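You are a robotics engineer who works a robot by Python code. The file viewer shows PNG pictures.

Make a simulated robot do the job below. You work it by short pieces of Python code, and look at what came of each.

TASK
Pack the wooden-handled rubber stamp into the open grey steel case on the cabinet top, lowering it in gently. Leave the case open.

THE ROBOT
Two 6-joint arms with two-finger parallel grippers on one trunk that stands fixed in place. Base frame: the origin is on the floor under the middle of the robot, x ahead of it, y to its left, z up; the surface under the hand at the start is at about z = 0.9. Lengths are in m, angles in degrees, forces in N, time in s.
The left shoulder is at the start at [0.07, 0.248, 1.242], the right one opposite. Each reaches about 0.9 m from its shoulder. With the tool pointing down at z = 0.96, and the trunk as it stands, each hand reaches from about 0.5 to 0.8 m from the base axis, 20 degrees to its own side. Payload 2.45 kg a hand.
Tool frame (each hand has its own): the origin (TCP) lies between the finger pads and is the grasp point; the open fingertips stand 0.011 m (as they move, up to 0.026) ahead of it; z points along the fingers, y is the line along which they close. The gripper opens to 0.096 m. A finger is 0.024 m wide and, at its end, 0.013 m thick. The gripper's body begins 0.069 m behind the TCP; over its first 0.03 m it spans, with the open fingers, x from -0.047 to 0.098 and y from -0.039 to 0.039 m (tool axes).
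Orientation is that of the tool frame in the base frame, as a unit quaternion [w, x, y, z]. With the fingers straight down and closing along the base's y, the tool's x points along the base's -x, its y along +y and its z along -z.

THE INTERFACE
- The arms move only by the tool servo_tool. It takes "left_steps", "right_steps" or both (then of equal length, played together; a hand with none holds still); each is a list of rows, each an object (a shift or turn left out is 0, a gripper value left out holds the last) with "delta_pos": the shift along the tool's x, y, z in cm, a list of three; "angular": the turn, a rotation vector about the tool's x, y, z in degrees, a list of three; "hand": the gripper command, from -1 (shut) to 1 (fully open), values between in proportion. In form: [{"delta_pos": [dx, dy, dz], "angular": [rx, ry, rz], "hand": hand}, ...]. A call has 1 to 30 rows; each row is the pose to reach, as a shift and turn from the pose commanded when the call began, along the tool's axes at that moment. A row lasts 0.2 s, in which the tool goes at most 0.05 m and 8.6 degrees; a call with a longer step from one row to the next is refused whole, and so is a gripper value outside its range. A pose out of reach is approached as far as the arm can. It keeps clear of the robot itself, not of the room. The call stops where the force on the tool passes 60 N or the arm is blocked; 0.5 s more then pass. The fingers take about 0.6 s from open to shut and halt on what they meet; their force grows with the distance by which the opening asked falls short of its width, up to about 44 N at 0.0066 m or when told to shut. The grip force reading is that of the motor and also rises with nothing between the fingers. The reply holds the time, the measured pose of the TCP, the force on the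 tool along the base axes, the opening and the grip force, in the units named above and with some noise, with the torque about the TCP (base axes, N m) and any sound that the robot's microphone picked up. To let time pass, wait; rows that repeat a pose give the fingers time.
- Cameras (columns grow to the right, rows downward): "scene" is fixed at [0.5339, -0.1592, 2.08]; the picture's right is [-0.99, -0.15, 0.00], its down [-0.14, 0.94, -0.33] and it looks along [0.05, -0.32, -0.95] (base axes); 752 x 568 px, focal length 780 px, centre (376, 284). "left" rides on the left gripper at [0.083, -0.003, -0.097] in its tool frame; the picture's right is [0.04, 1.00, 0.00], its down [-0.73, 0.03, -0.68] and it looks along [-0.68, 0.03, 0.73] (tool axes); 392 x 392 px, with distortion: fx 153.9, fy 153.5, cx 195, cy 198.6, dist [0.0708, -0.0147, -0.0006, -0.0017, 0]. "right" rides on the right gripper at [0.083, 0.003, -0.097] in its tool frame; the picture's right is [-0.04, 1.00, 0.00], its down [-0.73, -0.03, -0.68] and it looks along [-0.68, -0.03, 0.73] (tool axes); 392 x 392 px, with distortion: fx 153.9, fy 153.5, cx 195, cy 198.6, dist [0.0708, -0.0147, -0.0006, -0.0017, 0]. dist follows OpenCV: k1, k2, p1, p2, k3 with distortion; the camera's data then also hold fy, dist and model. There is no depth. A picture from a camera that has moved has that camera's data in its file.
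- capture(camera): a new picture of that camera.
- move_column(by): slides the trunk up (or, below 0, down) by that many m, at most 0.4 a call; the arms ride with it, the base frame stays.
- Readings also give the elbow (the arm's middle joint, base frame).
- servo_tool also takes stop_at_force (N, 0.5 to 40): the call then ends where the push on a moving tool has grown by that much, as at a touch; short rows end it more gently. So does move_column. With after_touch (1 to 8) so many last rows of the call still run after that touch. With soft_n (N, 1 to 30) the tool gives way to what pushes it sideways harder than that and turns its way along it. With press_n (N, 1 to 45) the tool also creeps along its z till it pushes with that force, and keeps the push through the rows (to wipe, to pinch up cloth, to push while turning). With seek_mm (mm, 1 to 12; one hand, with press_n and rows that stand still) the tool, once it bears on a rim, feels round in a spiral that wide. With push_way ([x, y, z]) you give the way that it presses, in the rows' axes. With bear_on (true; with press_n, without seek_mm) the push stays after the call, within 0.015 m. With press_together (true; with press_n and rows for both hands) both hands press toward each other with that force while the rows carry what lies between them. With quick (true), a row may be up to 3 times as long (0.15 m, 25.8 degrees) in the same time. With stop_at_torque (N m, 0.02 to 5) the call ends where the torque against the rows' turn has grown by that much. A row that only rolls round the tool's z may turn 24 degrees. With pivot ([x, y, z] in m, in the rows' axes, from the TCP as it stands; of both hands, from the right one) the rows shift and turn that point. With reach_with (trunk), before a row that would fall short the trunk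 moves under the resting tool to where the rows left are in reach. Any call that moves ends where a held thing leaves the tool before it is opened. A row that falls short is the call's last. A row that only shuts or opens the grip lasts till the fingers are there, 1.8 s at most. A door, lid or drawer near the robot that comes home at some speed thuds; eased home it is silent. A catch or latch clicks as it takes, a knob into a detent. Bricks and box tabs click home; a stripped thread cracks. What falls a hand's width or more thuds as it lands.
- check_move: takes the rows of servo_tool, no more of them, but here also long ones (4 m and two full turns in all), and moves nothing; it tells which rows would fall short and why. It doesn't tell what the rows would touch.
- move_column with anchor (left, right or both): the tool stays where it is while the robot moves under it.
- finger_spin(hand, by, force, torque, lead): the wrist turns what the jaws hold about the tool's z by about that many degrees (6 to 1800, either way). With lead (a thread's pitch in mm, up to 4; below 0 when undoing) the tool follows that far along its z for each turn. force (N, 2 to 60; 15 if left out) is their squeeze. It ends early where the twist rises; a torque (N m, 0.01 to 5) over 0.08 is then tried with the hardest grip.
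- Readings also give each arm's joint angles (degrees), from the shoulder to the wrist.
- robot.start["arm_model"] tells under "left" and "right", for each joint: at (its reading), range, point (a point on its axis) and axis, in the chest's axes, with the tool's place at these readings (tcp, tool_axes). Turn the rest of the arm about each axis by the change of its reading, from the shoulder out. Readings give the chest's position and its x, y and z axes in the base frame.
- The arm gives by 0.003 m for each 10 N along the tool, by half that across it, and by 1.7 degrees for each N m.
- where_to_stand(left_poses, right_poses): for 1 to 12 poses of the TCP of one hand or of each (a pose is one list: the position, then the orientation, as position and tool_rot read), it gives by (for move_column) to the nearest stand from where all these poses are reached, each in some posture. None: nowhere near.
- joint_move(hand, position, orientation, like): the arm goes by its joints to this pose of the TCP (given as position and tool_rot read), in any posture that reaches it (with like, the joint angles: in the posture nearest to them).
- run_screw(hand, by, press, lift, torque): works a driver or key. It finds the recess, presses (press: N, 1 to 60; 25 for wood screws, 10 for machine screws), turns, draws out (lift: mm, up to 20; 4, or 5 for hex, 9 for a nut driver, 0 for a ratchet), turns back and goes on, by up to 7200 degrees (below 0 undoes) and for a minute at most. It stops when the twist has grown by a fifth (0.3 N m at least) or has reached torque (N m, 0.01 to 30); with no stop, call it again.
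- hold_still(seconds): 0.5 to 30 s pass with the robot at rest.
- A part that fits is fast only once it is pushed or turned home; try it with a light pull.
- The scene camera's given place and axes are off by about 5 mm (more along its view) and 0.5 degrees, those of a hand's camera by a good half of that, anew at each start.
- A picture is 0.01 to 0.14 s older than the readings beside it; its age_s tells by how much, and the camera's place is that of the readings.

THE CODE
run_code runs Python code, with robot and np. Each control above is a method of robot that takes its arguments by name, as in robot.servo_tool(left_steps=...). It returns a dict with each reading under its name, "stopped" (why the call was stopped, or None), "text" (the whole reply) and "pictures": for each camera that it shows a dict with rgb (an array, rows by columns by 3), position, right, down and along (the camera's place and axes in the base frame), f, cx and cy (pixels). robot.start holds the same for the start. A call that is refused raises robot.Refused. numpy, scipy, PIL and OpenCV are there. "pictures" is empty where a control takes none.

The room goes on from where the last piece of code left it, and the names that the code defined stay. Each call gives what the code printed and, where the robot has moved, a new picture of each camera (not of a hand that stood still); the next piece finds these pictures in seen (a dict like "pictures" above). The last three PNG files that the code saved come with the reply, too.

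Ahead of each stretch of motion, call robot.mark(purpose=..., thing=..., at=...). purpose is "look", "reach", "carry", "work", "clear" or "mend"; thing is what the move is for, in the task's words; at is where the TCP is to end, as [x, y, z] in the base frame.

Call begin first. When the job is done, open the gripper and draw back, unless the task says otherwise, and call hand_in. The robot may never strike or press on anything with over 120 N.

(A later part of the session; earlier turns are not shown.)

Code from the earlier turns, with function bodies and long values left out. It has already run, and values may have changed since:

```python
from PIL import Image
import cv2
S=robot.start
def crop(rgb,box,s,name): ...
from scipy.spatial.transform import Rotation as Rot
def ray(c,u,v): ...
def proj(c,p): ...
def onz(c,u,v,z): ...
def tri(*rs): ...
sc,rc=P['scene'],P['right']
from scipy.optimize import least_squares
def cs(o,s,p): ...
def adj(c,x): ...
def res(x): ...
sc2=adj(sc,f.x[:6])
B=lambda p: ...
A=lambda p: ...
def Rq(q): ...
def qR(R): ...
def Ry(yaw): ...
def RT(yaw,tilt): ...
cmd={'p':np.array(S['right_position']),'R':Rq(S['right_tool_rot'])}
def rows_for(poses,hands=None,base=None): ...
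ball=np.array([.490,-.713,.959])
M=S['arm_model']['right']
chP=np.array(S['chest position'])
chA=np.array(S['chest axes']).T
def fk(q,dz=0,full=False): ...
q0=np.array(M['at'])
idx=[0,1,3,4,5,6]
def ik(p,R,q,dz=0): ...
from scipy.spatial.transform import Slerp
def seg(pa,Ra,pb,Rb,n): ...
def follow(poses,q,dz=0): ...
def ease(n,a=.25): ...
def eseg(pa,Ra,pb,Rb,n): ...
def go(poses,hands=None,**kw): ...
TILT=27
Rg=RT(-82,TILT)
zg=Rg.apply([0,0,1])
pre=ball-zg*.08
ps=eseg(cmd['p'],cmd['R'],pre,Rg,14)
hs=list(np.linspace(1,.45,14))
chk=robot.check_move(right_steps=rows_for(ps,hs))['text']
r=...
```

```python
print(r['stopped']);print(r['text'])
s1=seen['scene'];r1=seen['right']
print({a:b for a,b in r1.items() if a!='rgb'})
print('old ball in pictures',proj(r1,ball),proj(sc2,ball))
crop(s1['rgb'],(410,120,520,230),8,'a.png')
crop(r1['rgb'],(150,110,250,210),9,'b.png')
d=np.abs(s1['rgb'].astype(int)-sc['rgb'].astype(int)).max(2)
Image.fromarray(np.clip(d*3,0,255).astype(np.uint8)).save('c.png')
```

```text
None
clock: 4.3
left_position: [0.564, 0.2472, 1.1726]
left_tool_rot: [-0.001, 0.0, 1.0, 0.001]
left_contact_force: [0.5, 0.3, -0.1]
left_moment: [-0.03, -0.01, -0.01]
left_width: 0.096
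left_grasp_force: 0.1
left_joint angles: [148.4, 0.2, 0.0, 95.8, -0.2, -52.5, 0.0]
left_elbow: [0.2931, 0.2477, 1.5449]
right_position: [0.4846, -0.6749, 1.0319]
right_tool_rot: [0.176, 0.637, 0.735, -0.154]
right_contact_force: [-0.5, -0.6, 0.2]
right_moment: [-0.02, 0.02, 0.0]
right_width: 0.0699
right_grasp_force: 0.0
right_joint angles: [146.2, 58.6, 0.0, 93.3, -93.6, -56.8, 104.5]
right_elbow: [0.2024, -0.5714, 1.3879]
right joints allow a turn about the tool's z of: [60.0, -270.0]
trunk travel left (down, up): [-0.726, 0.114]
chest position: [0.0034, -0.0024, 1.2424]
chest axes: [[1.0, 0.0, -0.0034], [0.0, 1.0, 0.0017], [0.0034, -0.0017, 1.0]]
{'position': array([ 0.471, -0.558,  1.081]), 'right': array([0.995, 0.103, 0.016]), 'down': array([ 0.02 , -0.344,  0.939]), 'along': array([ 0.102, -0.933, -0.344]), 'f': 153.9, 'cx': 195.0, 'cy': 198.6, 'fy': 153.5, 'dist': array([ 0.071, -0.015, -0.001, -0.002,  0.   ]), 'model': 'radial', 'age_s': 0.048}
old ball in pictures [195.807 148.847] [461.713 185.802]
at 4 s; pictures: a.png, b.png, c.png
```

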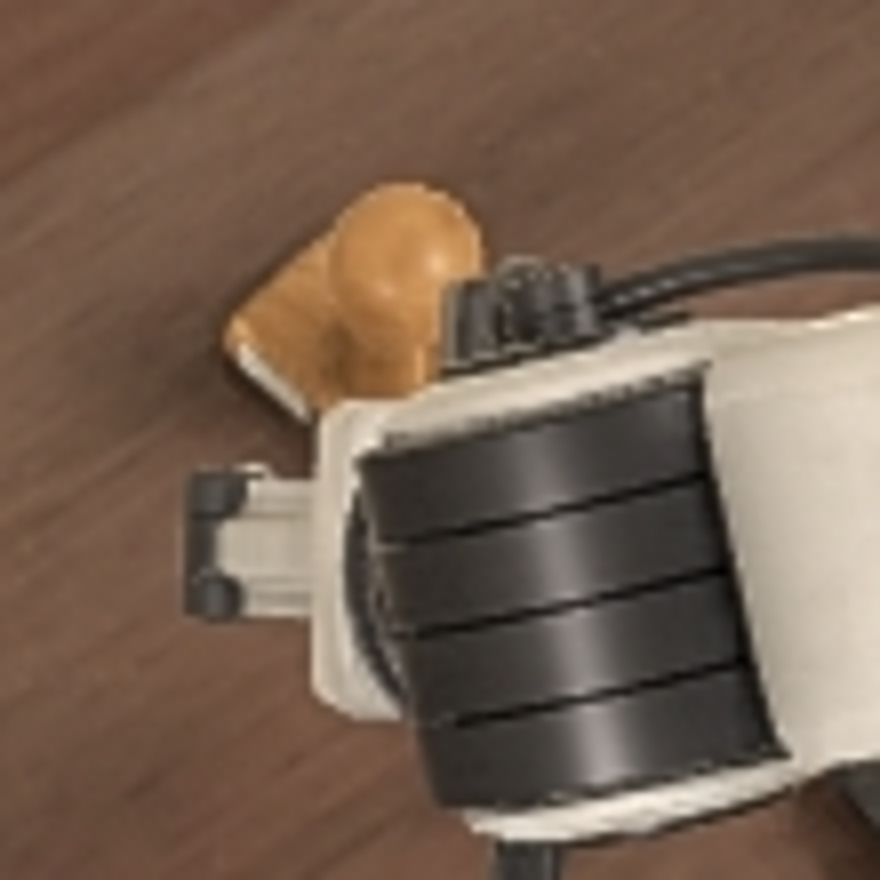

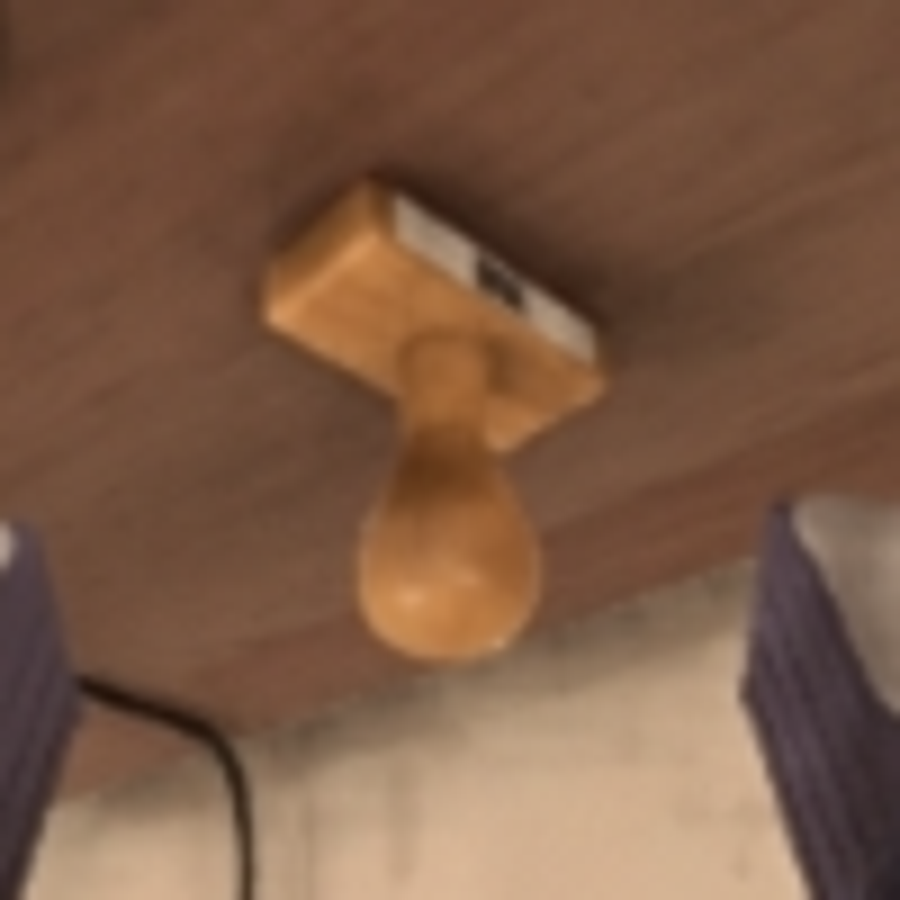

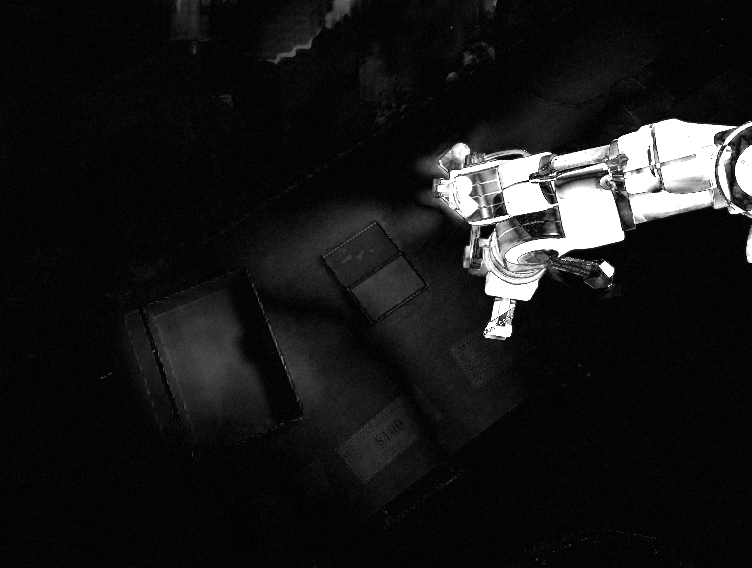

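```python
s2=robot.capture(camera='scene')['pictures']['scene'];r2=robot.capture(camera='right')['pictures']['right']
np.set_printoptions(precision=4)
print(np.abs(r2['rgb'][120:190,170:230].astype(int)-r1['rgb'][120:190,170:230]).mean(),np.abs(s2['rgb'][135:175,435:475].astype(int)-s1['rgb'][135:175,435:475]).mean())
bs=cs((410,120),8,(407,260));br=cs((150,110),9,(450,572))
print('ball',tri(ray(sc2,*bs),ray(r2,*br)),onz(sc2,*bs,.959),onz(r2,*br,.959))
print('corner',tri(ray(sc2,*cs((410,120),8,(226,340))),ray(r2,*cs((150,110),9,(606,386)))))
cor=[onz(r2,*cs((150,110),9,p),.914) for p in [(385,232),(266,315),(500,455),(606,386)]]
print(np.array(cor),np.mean(cor,0))
for p in [(150+359/9,110+572/9),(150+541/9,110+572/9)]: print(onz(r2,p[0]-.5,p[1]-.5,.959))
# finger mid line in the hand picture
pm=np.array(r['right_position']);Rm=Rq(r['right_tool_rot'])
for y in(-.035,.035): print(proj(r2,pm+Rm.apply([0.012,y,.018])),proj(r2,pm+Rm.apply([-0.012,y,.018])))
crop(r2['rgb'],(100,110,300,280),5,'b.png')
```

```text
1.7207936507936508 0.9066666666666666
ball (array([ 0.5006, -0.7716,  0.959 ]), [0.0016, 0.0016]) [ 0.4991 -0.7721  0.959 ] [ 0.5021 -0.7708  0.959 ]
corner (array([ 0.5325, -0.7702,  0.9189]), [0.0002, 0.0002])
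[[ 0.4886 -0.7405  0.914 ]
 [ 0.4693 -0.7621  0.914 ]
 [ 0.5176 -0.8007  0.914 ]
 [ 0.5342 -0.7767  0.914 ]] [ 0.5024 -0.77    0.914 ]
[ 0.4862 -0.772   0.959 ]
[ 0.518  -0.7696  0.959 ]
[154.4626 169.2322] [160.11   190.7027]
[236.7095 166.2292] [233.0558 188.3326]
at 4 s; pictures: b.png
```

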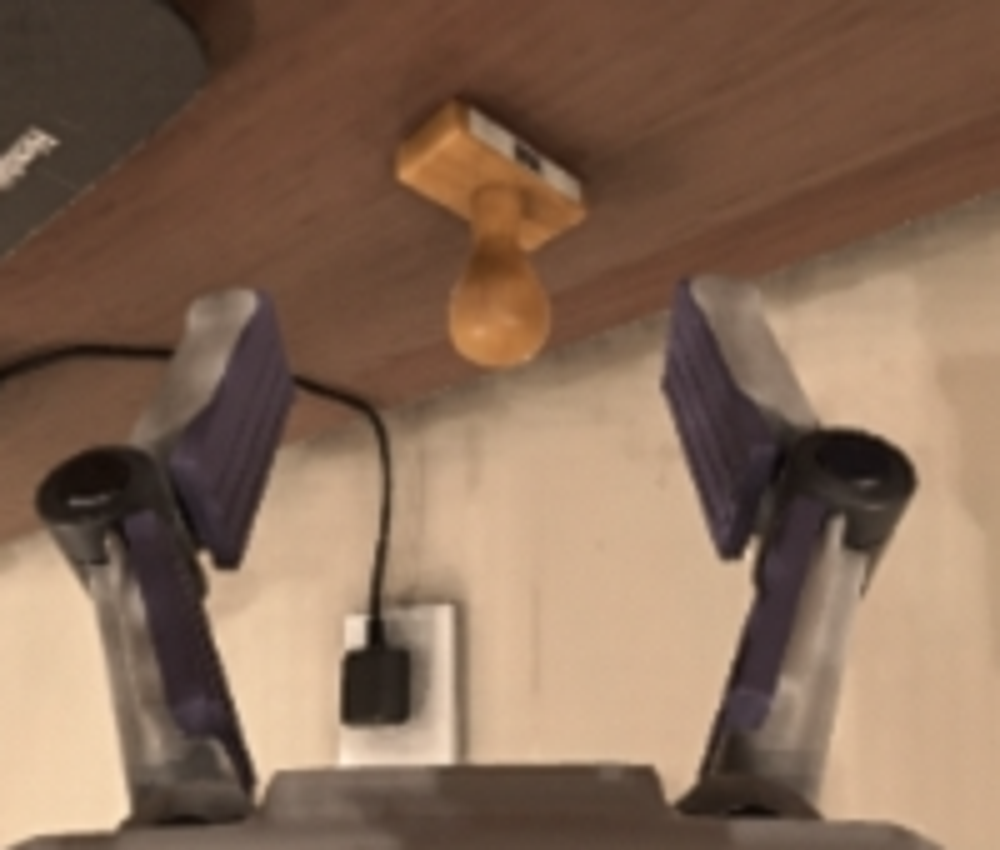

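```python
ball=np.array([.502,-.771,.959])
off=pm-cmd['p'];print(off)
def bez(pts,Ra,Rb,n,a=.25):
    from math import comb
    pts=np.array(pts,float);k=len(pts)-1
    T=np.linspace(0,1,400);C=sum(comb(k,i)*((1-T)**(k-i)*T**i)[:,None]*pts[i] for i in range(k+1))
    L=np.r_[0,np.cumsum(np.linalg.norm(np.diff(C,axis=0),axis=1))];L/=L[-1]
    sl=Slerp([0,1],Rot.concatenate([Ra,Rb]))
    return [(np.array([np.interp(s,L,C[:,j]) for j in range(3)]),sl(min(s,1))) for s in ease(n,a)]
tgt=ball-off
ps=bez([cmd['p'],tgt-zg*.06,tgt],Rg,Rg,9,.35)
chk=robot.check_move(right_steps=rows_for(ps))['text'];print(chk)
if 'every row' in chk:
    robot.mark(purpose='reach',thing='wooden-handled rubber stamp',at=[float(v) for v in ball])
    r=go(ps)
```

```text
[-0.0003  0.0021  0.0016]
every row is in reach
clock: 6.5
right_position: [0.5002, -0.7724, 0.9593]
right_tool_rot: [0.175, 0.637, 0.734, -0.154]
right_contact_force: [1.0, -0.3, 0.1]
right_moment: [-0.02, -0.01, 0.0]
right_width: 0.0699
right_grasp_force: 0.1
right_joint angles: [123.8, 55.8, 0.0, 68.7, -75.2, -39.9, 85.7]
right_elbow: [0.2631, -0.5589, 1.3323]
right joints allow a turn about the tool's z of: [80.0, -250.0]
trunk travel left (down, up): [-0.726, 0.114]
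chest position: [0.0043, -0.0023, 1.2426]
chest axes: [[1.0, 0.0, -0.0037], [0.0, 1.0, 0.0019], [0.0037, -0.0019, 1.0]]
at 6 s; pictures: scene, right
```

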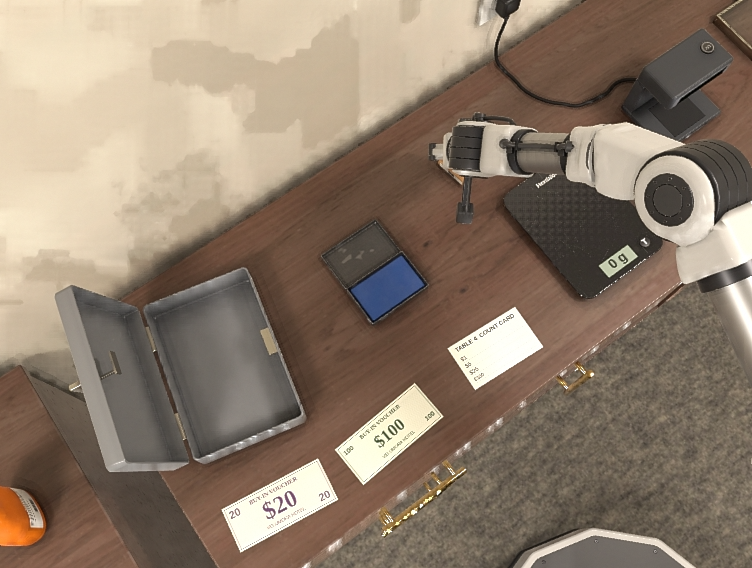

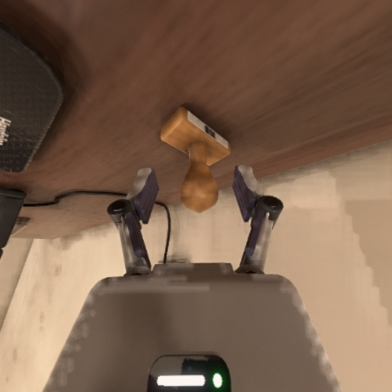

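```python
r3=seen['right'];pm=np.array(r['right_position']);Rm=Rq(r['right_tool_rot'])
crop(r3['rgb'],(120,95,280,235),6,'a.png')
print(proj(r3,pm),proj(r3,ball))
p,e=tri(ray(r2,*br),ray(r3,199.5,192.5),ray(sc2,*bs));print(p,e,Rm.inv().apply(p-pm))
p,e=tri(ray(r2,*br),ray(r3,199.5,192.5));print(p,e,Rm.inv().apply(p-pm))
```

```text
[194.8803 193.949 ] [197.1885 193.0472]
[ 0.5018 -0.7715  0.9587] [0.0004, 0.0023, 0.0027] [0.0009 0.0017 0.0002]
[ 0.5034 -0.7733  0.9575] [0.0009, 0.0009] [-0.0004  0.003   0.0022]
at 6 s; pictures: a.png
```

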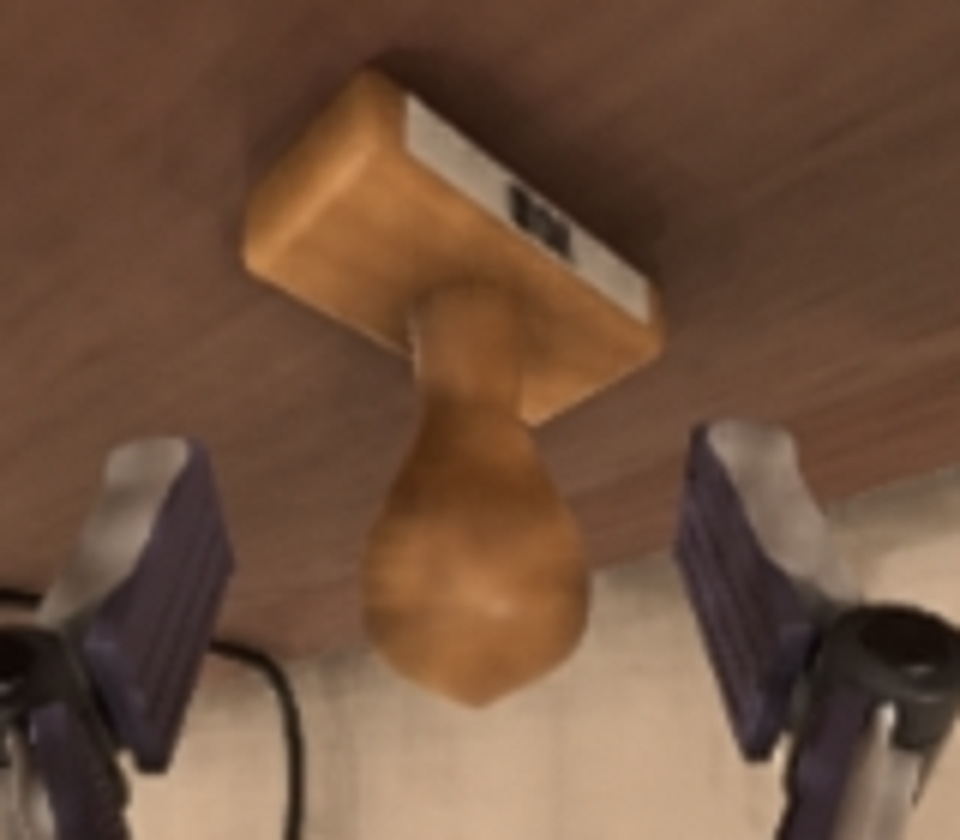

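```python
robot.mark(purpose='reach',thing='wooden-handled rubber stamp',at=[float(v) for v in pm+Rm.apply([0,.003,.001])])
t=cmd['p']+Rg.apply([0,.003,.001])
r=go([(t,Rg)]*4,[.15,-.15,-.35,-.5])
```

```text
clock: 8.2
right_position: [0.5026, -0.7724, 0.9575]
right_tool_rot: [0.175, 0.638, 0.734, -0.153]
right_contact_force: [0.0, -0.4, 2.3]
right_mean force: [-0.11, -0.22, 0.97]
right_moment: [-0.06, -0.05, -0.02]
right_width: 0.0301
right_grasp_force: 25.7
right_joint angles: [122.7, 55.2, 0.0, 67.6, -73.2, -39.4, 84.5]
right_elbow: [0.2678, -0.5603, 1.3302]
right joints allow a turn about the tool's z of: [80.0, -250.0]
trunk travel left (down, up): [-0.726, 0.114]
chest position: [0.004, -0.0021, 1.2426]
chest axes: [[1.0, -0.0001, -0.0035], [0.0001, 1.0, 0.0017], [0.0035, -0.0017, 1.0]]
at 8 s; pictures: scene, right
```

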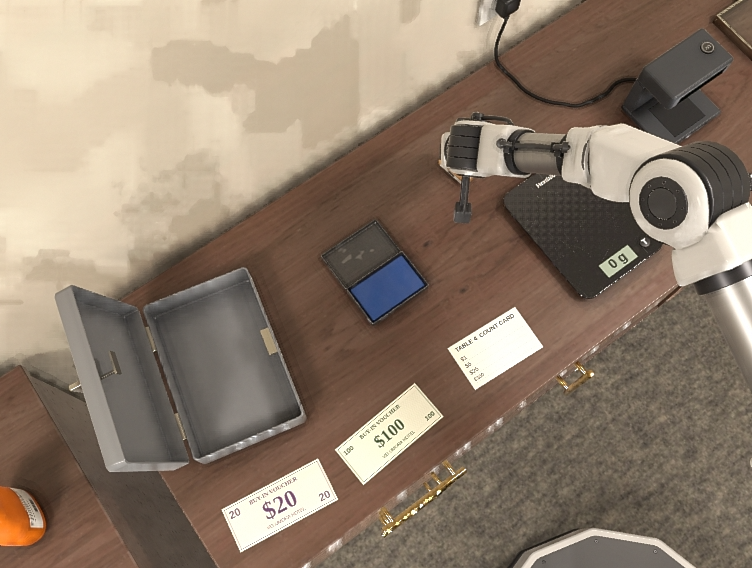

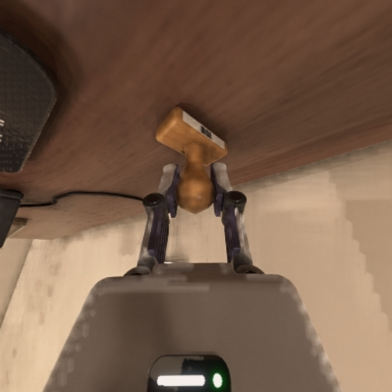

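```python
rg=seen['right'];zgrasp=r['right_position'][2]
Rp=RT(-12,TILT);above=np.array([.785,-.368,1.05])
ps=bez([cmd['p'],cmd['p']+[0,0,.15],above+[-.09,-.13,.025],above],Rg,Rp,22,.25)
print(np.array([p for p,_ in ps])[::2])
chk=robot.check_move(right_steps=rows_for(ps+[(above-[0,0,.1],Rp)]))['text'];print(chk)
if 'every row' in chk:
    robot.mark(purpose='carry',thing='wooden-handled rubber stamp',at=[float(v) for v in above])
    r=go(ps)
```

```text
[[ 0.5054 -0.7731  0.9608]
 [ 0.5096 -0.767   0.9922]
 [ 0.5304 -0.7369  1.0318]
 [ 0.5621 -0.6909  1.0551]
 [ 0.5959 -0.6419  1.0662]
 [ 0.6302 -0.5921  1.0706]
 [ 0.6647 -0.5421  1.0707]
 [ 0.6991 -0.4923  1.0676]
 [ 0.7335 -0.4425  1.0621]
 [ 0.7643 -0.3979  1.0554]
 [ 0.7826 -0.3715  1.0507]]
every row is in reach
clock: 13.6
right_position: [0.7853, -0.3662, 1.0506]
right_tool_rot: [0.234, 0.103, 0.966, -0.027]
right_contact_force: [0.4, 0.0, -0.5]
right_moment: [-0.01, 0.03, 0.01]
right_width: 0.0301
right_grasp_force: 25.8
right_joint angles: [117.5, 10.1, 0.0, 61.0, -11.8, -29.1, 10.8]
right_elbow: [0.411, -0.3129, 1.3833]
right joints allow a turn about the tool's z of: [160.0, -180.0]
trunk travel left (down, up): [-0.726, 0.114]
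chest position: [0.0064, -0.0014, 1.2422]
chest axes: [[1.0, 0.0, -0.0046], [0.0, 1.0, 0.0004], [0.0046, -0.0004, 1.0]]
at 14 s; pictures: scene, right
```

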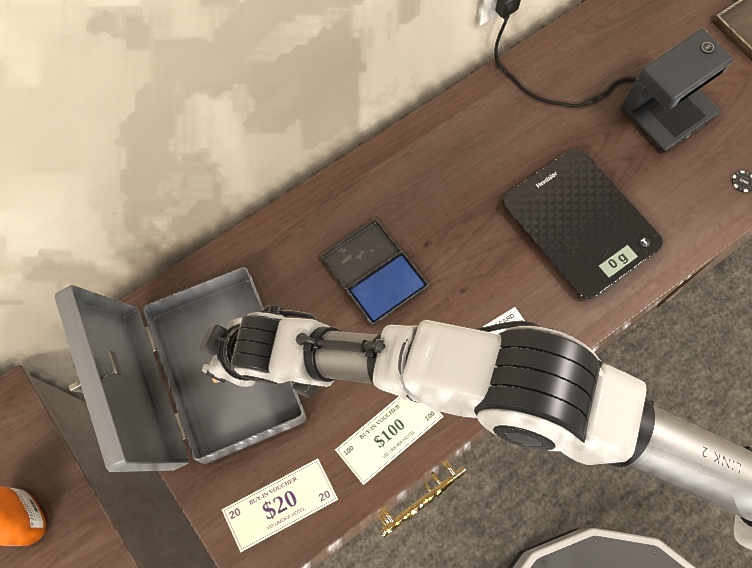

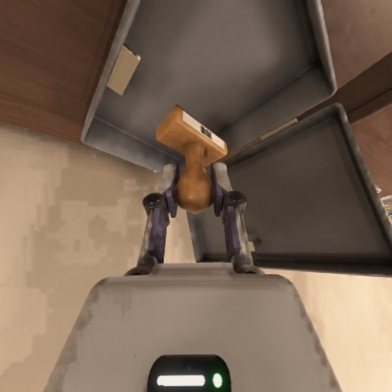

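```python
r4=seen['right'];pm=np.array(r['right_position'])
im=cv2.resize(r4['rgb'],None,fx=3,fy=3,interpolation=cv2.INTER_CUBIC)
def draw(pts,col):
    pts=np.array(pts);L=[]
    for a,b in zip(pts,np.roll(pts,-1,0)):
        for t in np.linspace(0,1,12):
            p=a+(b-a)*t
            if (p-r4['position'])@r4['along']>.03:
                u=(proj(r4,p)+.5)*3;cv2.circle(im,(int(u[0]),int(u[1])),2,col,-1)
rim=[[.8029,-.5316,.952],[.9428,-.4444,.952],[.8142,-.2339,.952],[.6716,-.3203,.952]]
draw(rim,(255,0,0));draw([[x,y,.899] for x,y,_ in rim],(0,255,255))
u=np.array([.852,.523,0]);v=np.array([-.523,.852,0]);c=np.array([pm[0],pm[1],.899])
draw([c+a*.03*u+b*.015*v for a,b in[(1,1),(1,-1),(-1,-1),(-1,1)]],(0,255,0))
Image.fromarray(im[:900]).save('a.png')
print(tri(ray(sc2,*B((882,320))),ray(r4,123,96)),tri(ray(sc2,*B((918,420))),ray(r4,124,45)))
print(np.abs(r4['rgb'][115:160,165:220].astype(int)-rg['rgb'][115:160,165:220]).mean())
```

```text
(array([ 0.7621, -0.4356,  0.9475]), [0.002, 0.002]) (array([ 0.7376, -0.4071,  0.9383]), [0.0054, 0.0054])
22.02989898989899
at 14 s; pictures: a.png
```

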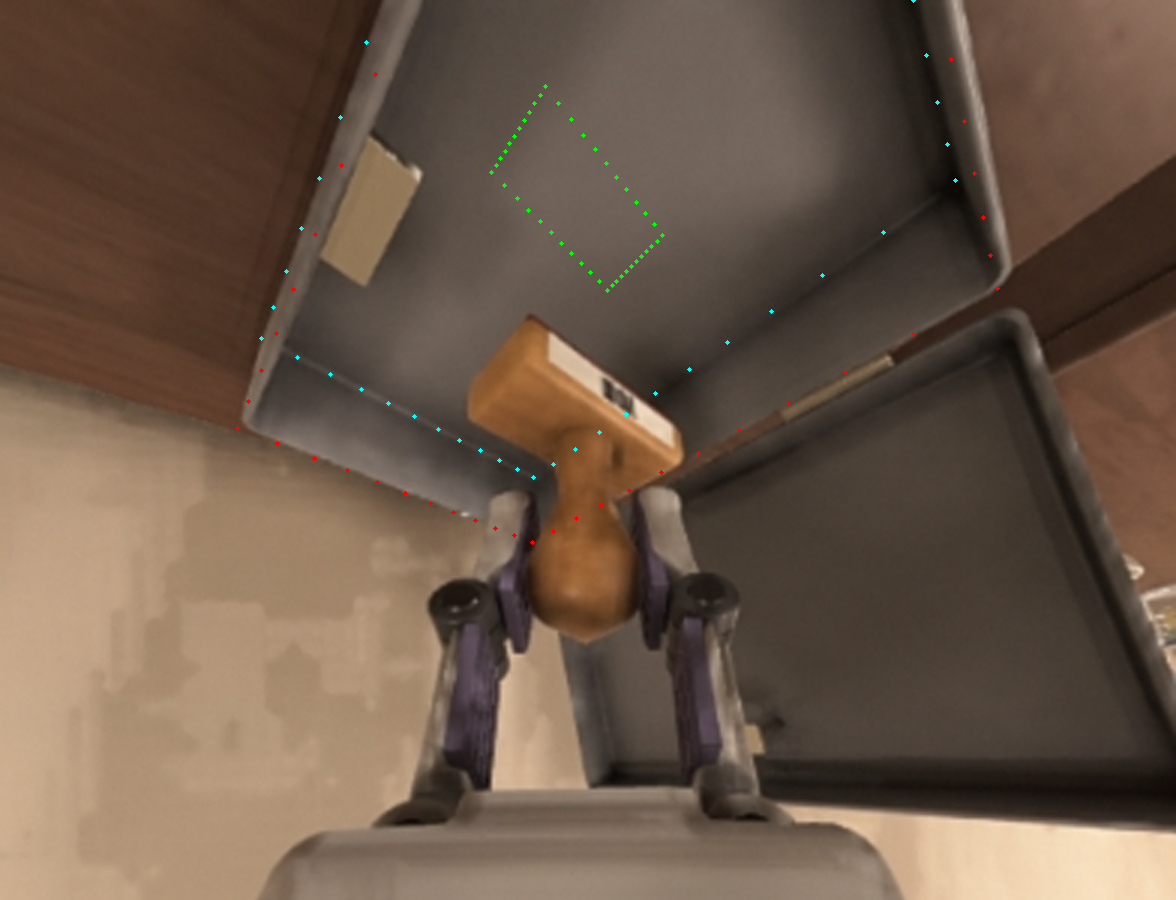

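```python
robot.mark(purpose='carry',thing='wooden-handled rubber stamp',at=[.785,-.367,.96])
low=above.copy();low[2]=.972
r=go(eseg(cmd['p'],Rp,low,Rp,8),stop_at_force=None) if False else go(eseg(cmd['p'],Rp,low,Rp,8))
if r['stopped'] is None and abs(r['right_contact_force'][2])<3:
    r=go([(low-[0,0,.0015*i],Rp) for i in range(1,14)],stop_at_force=2.5)
    print(r['stopped'])
```

```text
clock: 15.6
right_position: [0.7854, -0.3673, 0.9706]
right_tool_rot: [0.234, 0.103, 0.966, -0.027]
right_contact_force: [0.2, 0.3, 0.5]
right_moment: [-0.01, 0.0, -0.03]
right_width: 0.0301
right_grasp_force: 25.5
right_joint angles: [108.9, 10.0, 0.0, 58.4, -10.8, -23.1, 10.7]
right_elbow: [0.428, -0.314, 1.3305]
right joints allow a turn about the tool's z of: [160.0, -180.0]
trunk travel left (down, up): [-0.726, 0.114]
chest position: [0.0066, -0.0015, 1.2422]
chest axes: [[1.0, 0.0, -0.0048], [0.0, 1.0, 0.0005], [0.0048, -0.0005, 1.0]]
clock: 17.9
right_position: [0.7831, -0.3658, 0.9616]
right_tool_rot: [0.234, 0.103, 0.966, -0.027]
right_contact_force: [-0.1, 0.0, 1.0]
right_moment: [0.07, 0.02, 0.02]
right_width: 0.0301
right_grasp_force: 25.8
right_joint angles: [108.1, 10.0, 0.0, 58.3, -10.6, -22.4, 10.6]
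right_elbow: [0.4293, -0.3126, 1.3282]
right joints allow a turn about the tool's z of: [160.0, -180.0]
trunk travel left (down, up): [-0.726, 0.114]
chest position: [0.0064, -0.0014, 1.2421]
chest axes: [[1.0, 0.0, -0.0046], [0.0, 1.0, 0.0004], [0.0046, -0.0004, 1.0]]
stopped in row 9 (right hand): the force on the tool changed by as much as was asked; the commanded pose now lies on the row's line, as far along as the tool got
stopped in row 9 (right hand): the force on the tool changed by as much as was asked; the commanded pose now lies on the row's line, as far along as the tool got
at 18 s; pictures: scene, right
```

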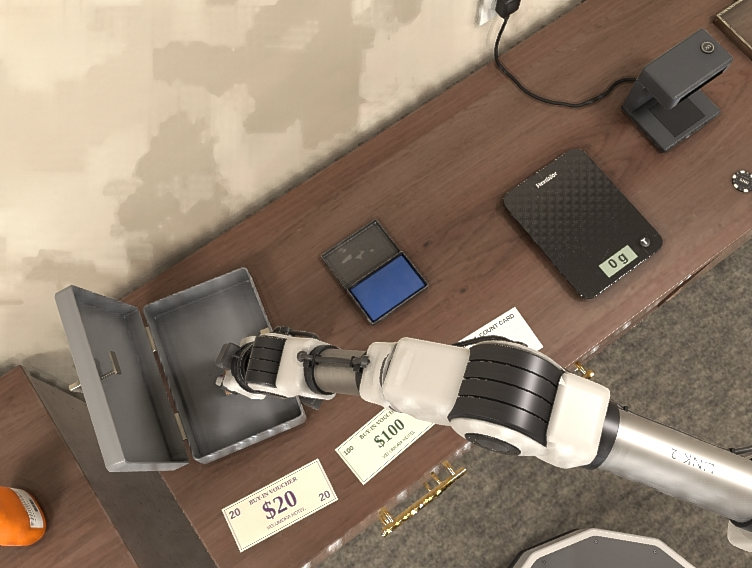

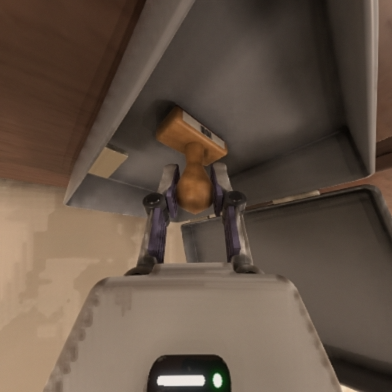

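```python
zp=Rp.apply([0,0,1]);p0=cmd['p'].copy();Rc=cmd['R']
end=np.array([.66,-.37,1.13])
ps=[(p0,Rc)]*4+bez([p0,p0-zp*.06+[0,0,.04],end],Rc,Rc,11,.35)
hs=[-.3,-.05,.2,.35]+[.35,.35,.4,.5,.65,.8,.9,1,1,1,1]
chk=robot.check_move(right_steps=rows_for(ps,hs))['text'];print(chk)
if 'every row' in chk:
    robot.mark(purpose='clear',thing='wooden-handled rubber stamp',at=[float(v) for v in end])
    r=go(ps,hs)
    crop(seen['scene']['rgb'],(40,250,340,490),4,'a.png')
    crop(seen['right']['rgb'],(80,40,330,280),4,'b.png')
```

```text
every row is in reach
clock: 22.3
right_position: [0.6614, -0.374, 1.1308]
right_tool_rot: [0.233, 0.101, 0.967, -0.023]
right_contact_force: [0.6, 0.0, 0.1]
right_moment: [-0.02, -0.01, 0.01]
right_width: 0.0956
right_grasp_force: 0.1
right_joint angles: [142.3, 16.1, 0.0, 95.5, -35.1, -21.3, 29.0]
right_elbow: [0.3134, -0.3544, 1.5088]
right joints allow a turn about the tool's z of: [140.0, -200.0]
trunk travel left (down, up): [-0.726, 0.114]
chest position: [0.0044, 0.0001, 1.2418]
chest axes: [[1.0, 0.0, -0.0041], [0.0, 1.0, 0.0005], [0.0041, -0.0005, 1.0]]
at 22 s; pictures: scene, right, a.png, b.png
```

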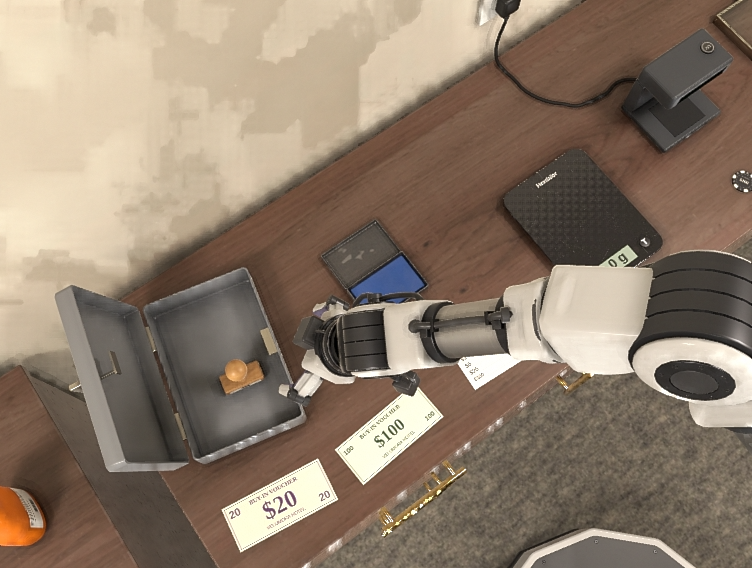

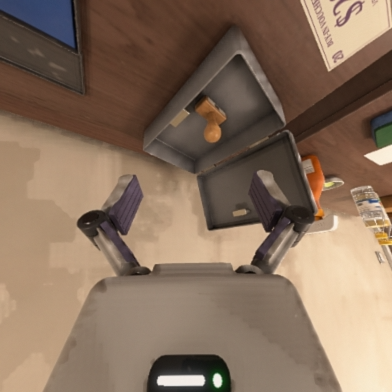

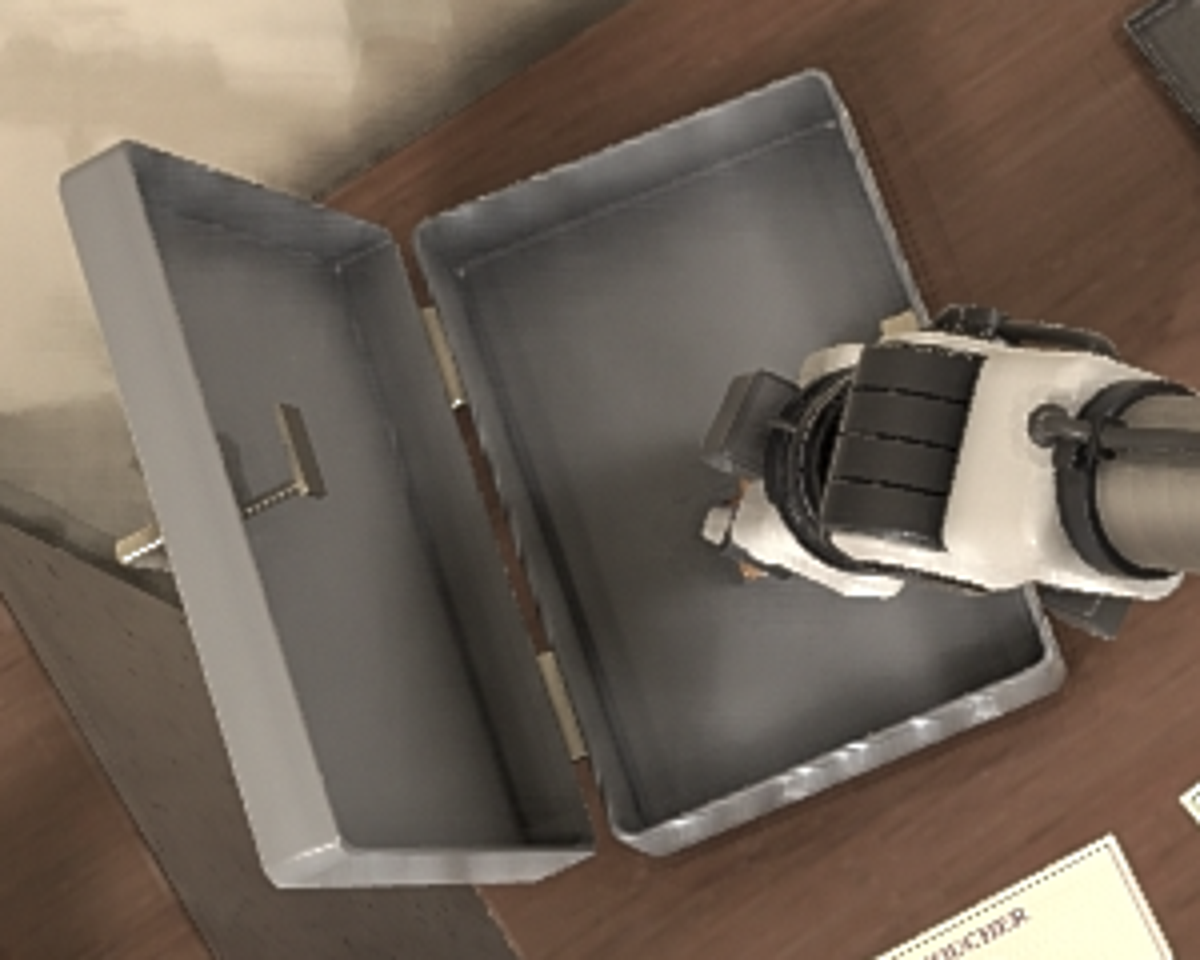

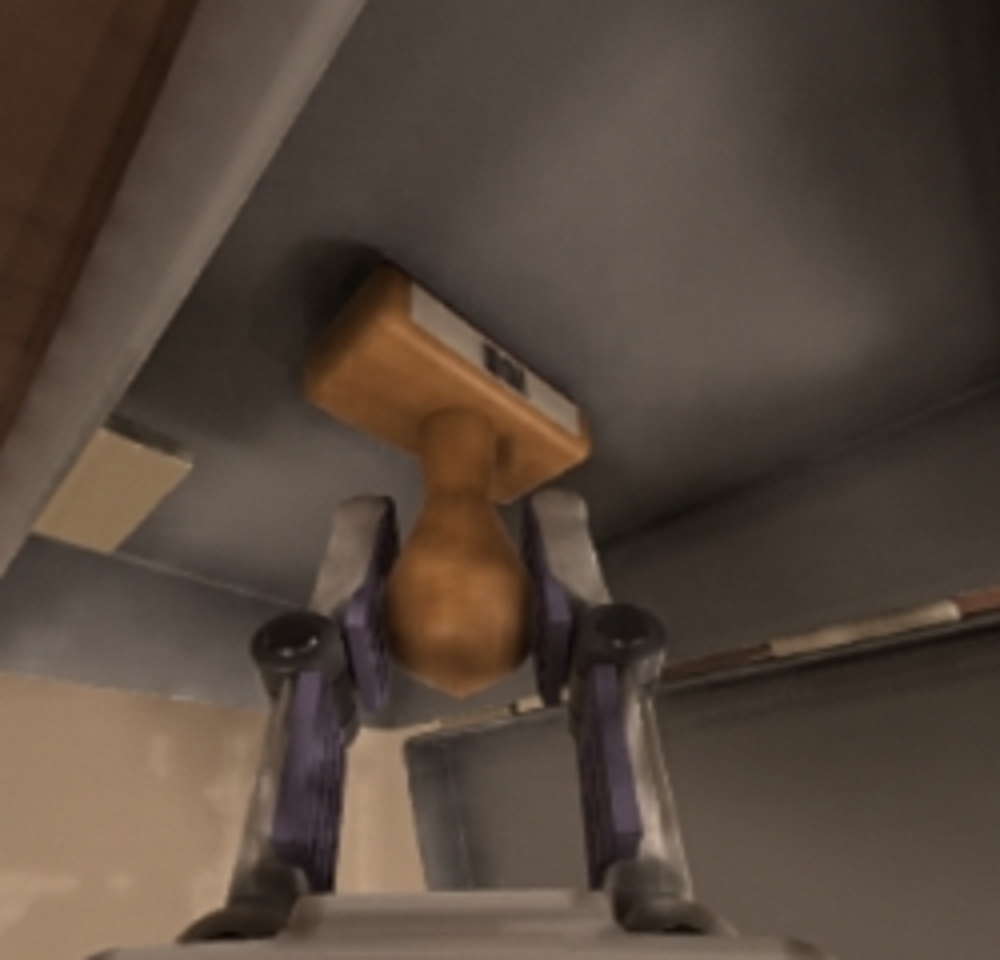

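```python
s5=robot.capture(camera='scene')['pictures']['scene']
crop(s5['rgb'],(40,250,340,490),4,'a.png')
print(tri(ray(sc2,235.5,369.5),ray(seen['right'],212,133)))
```

```text
(array([ 0.7803, -0.367 ,  0.9652]), [0.0013, 0.0013])
at 22 s; pictures: a.png
```

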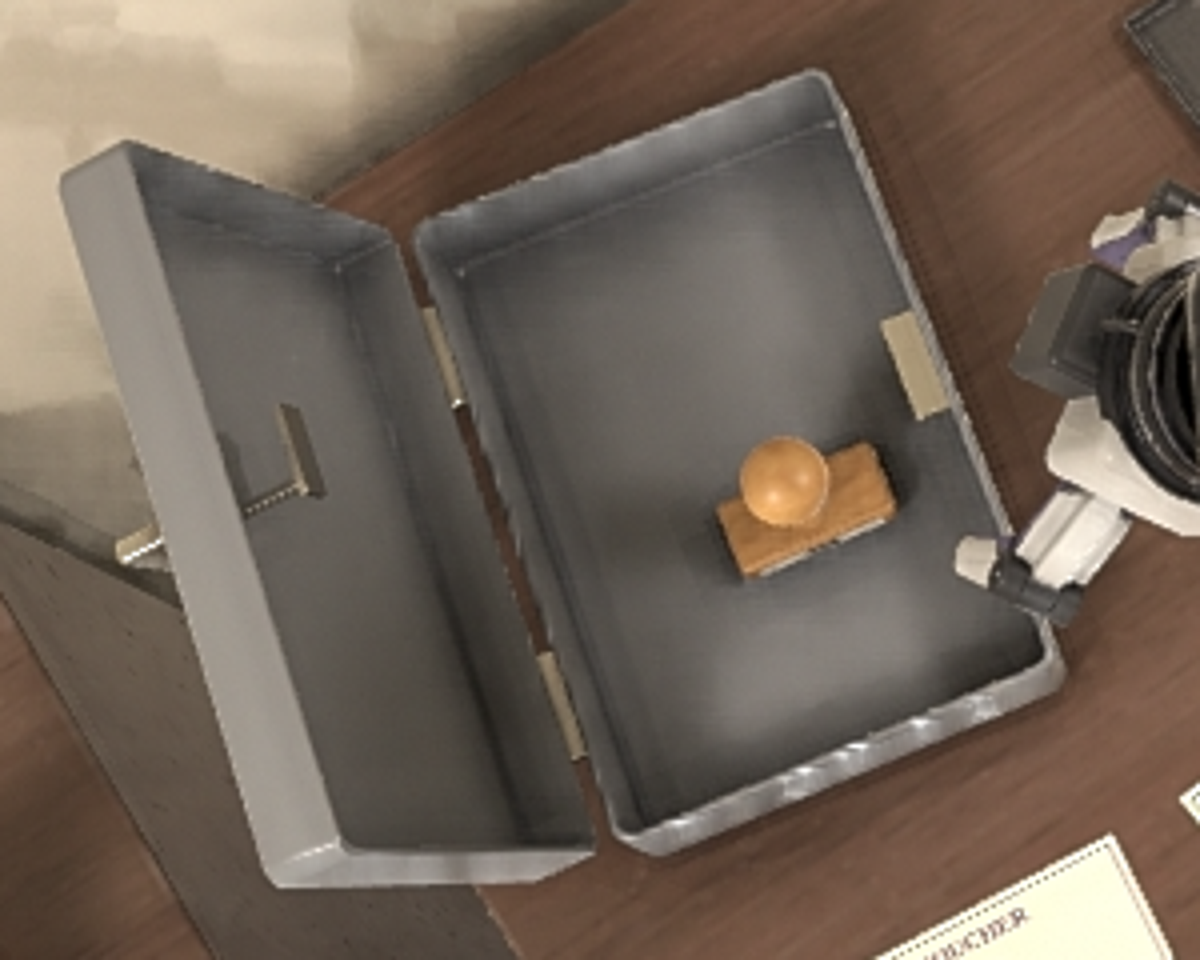

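Request:
hand_in()

```text
Handed in.
```

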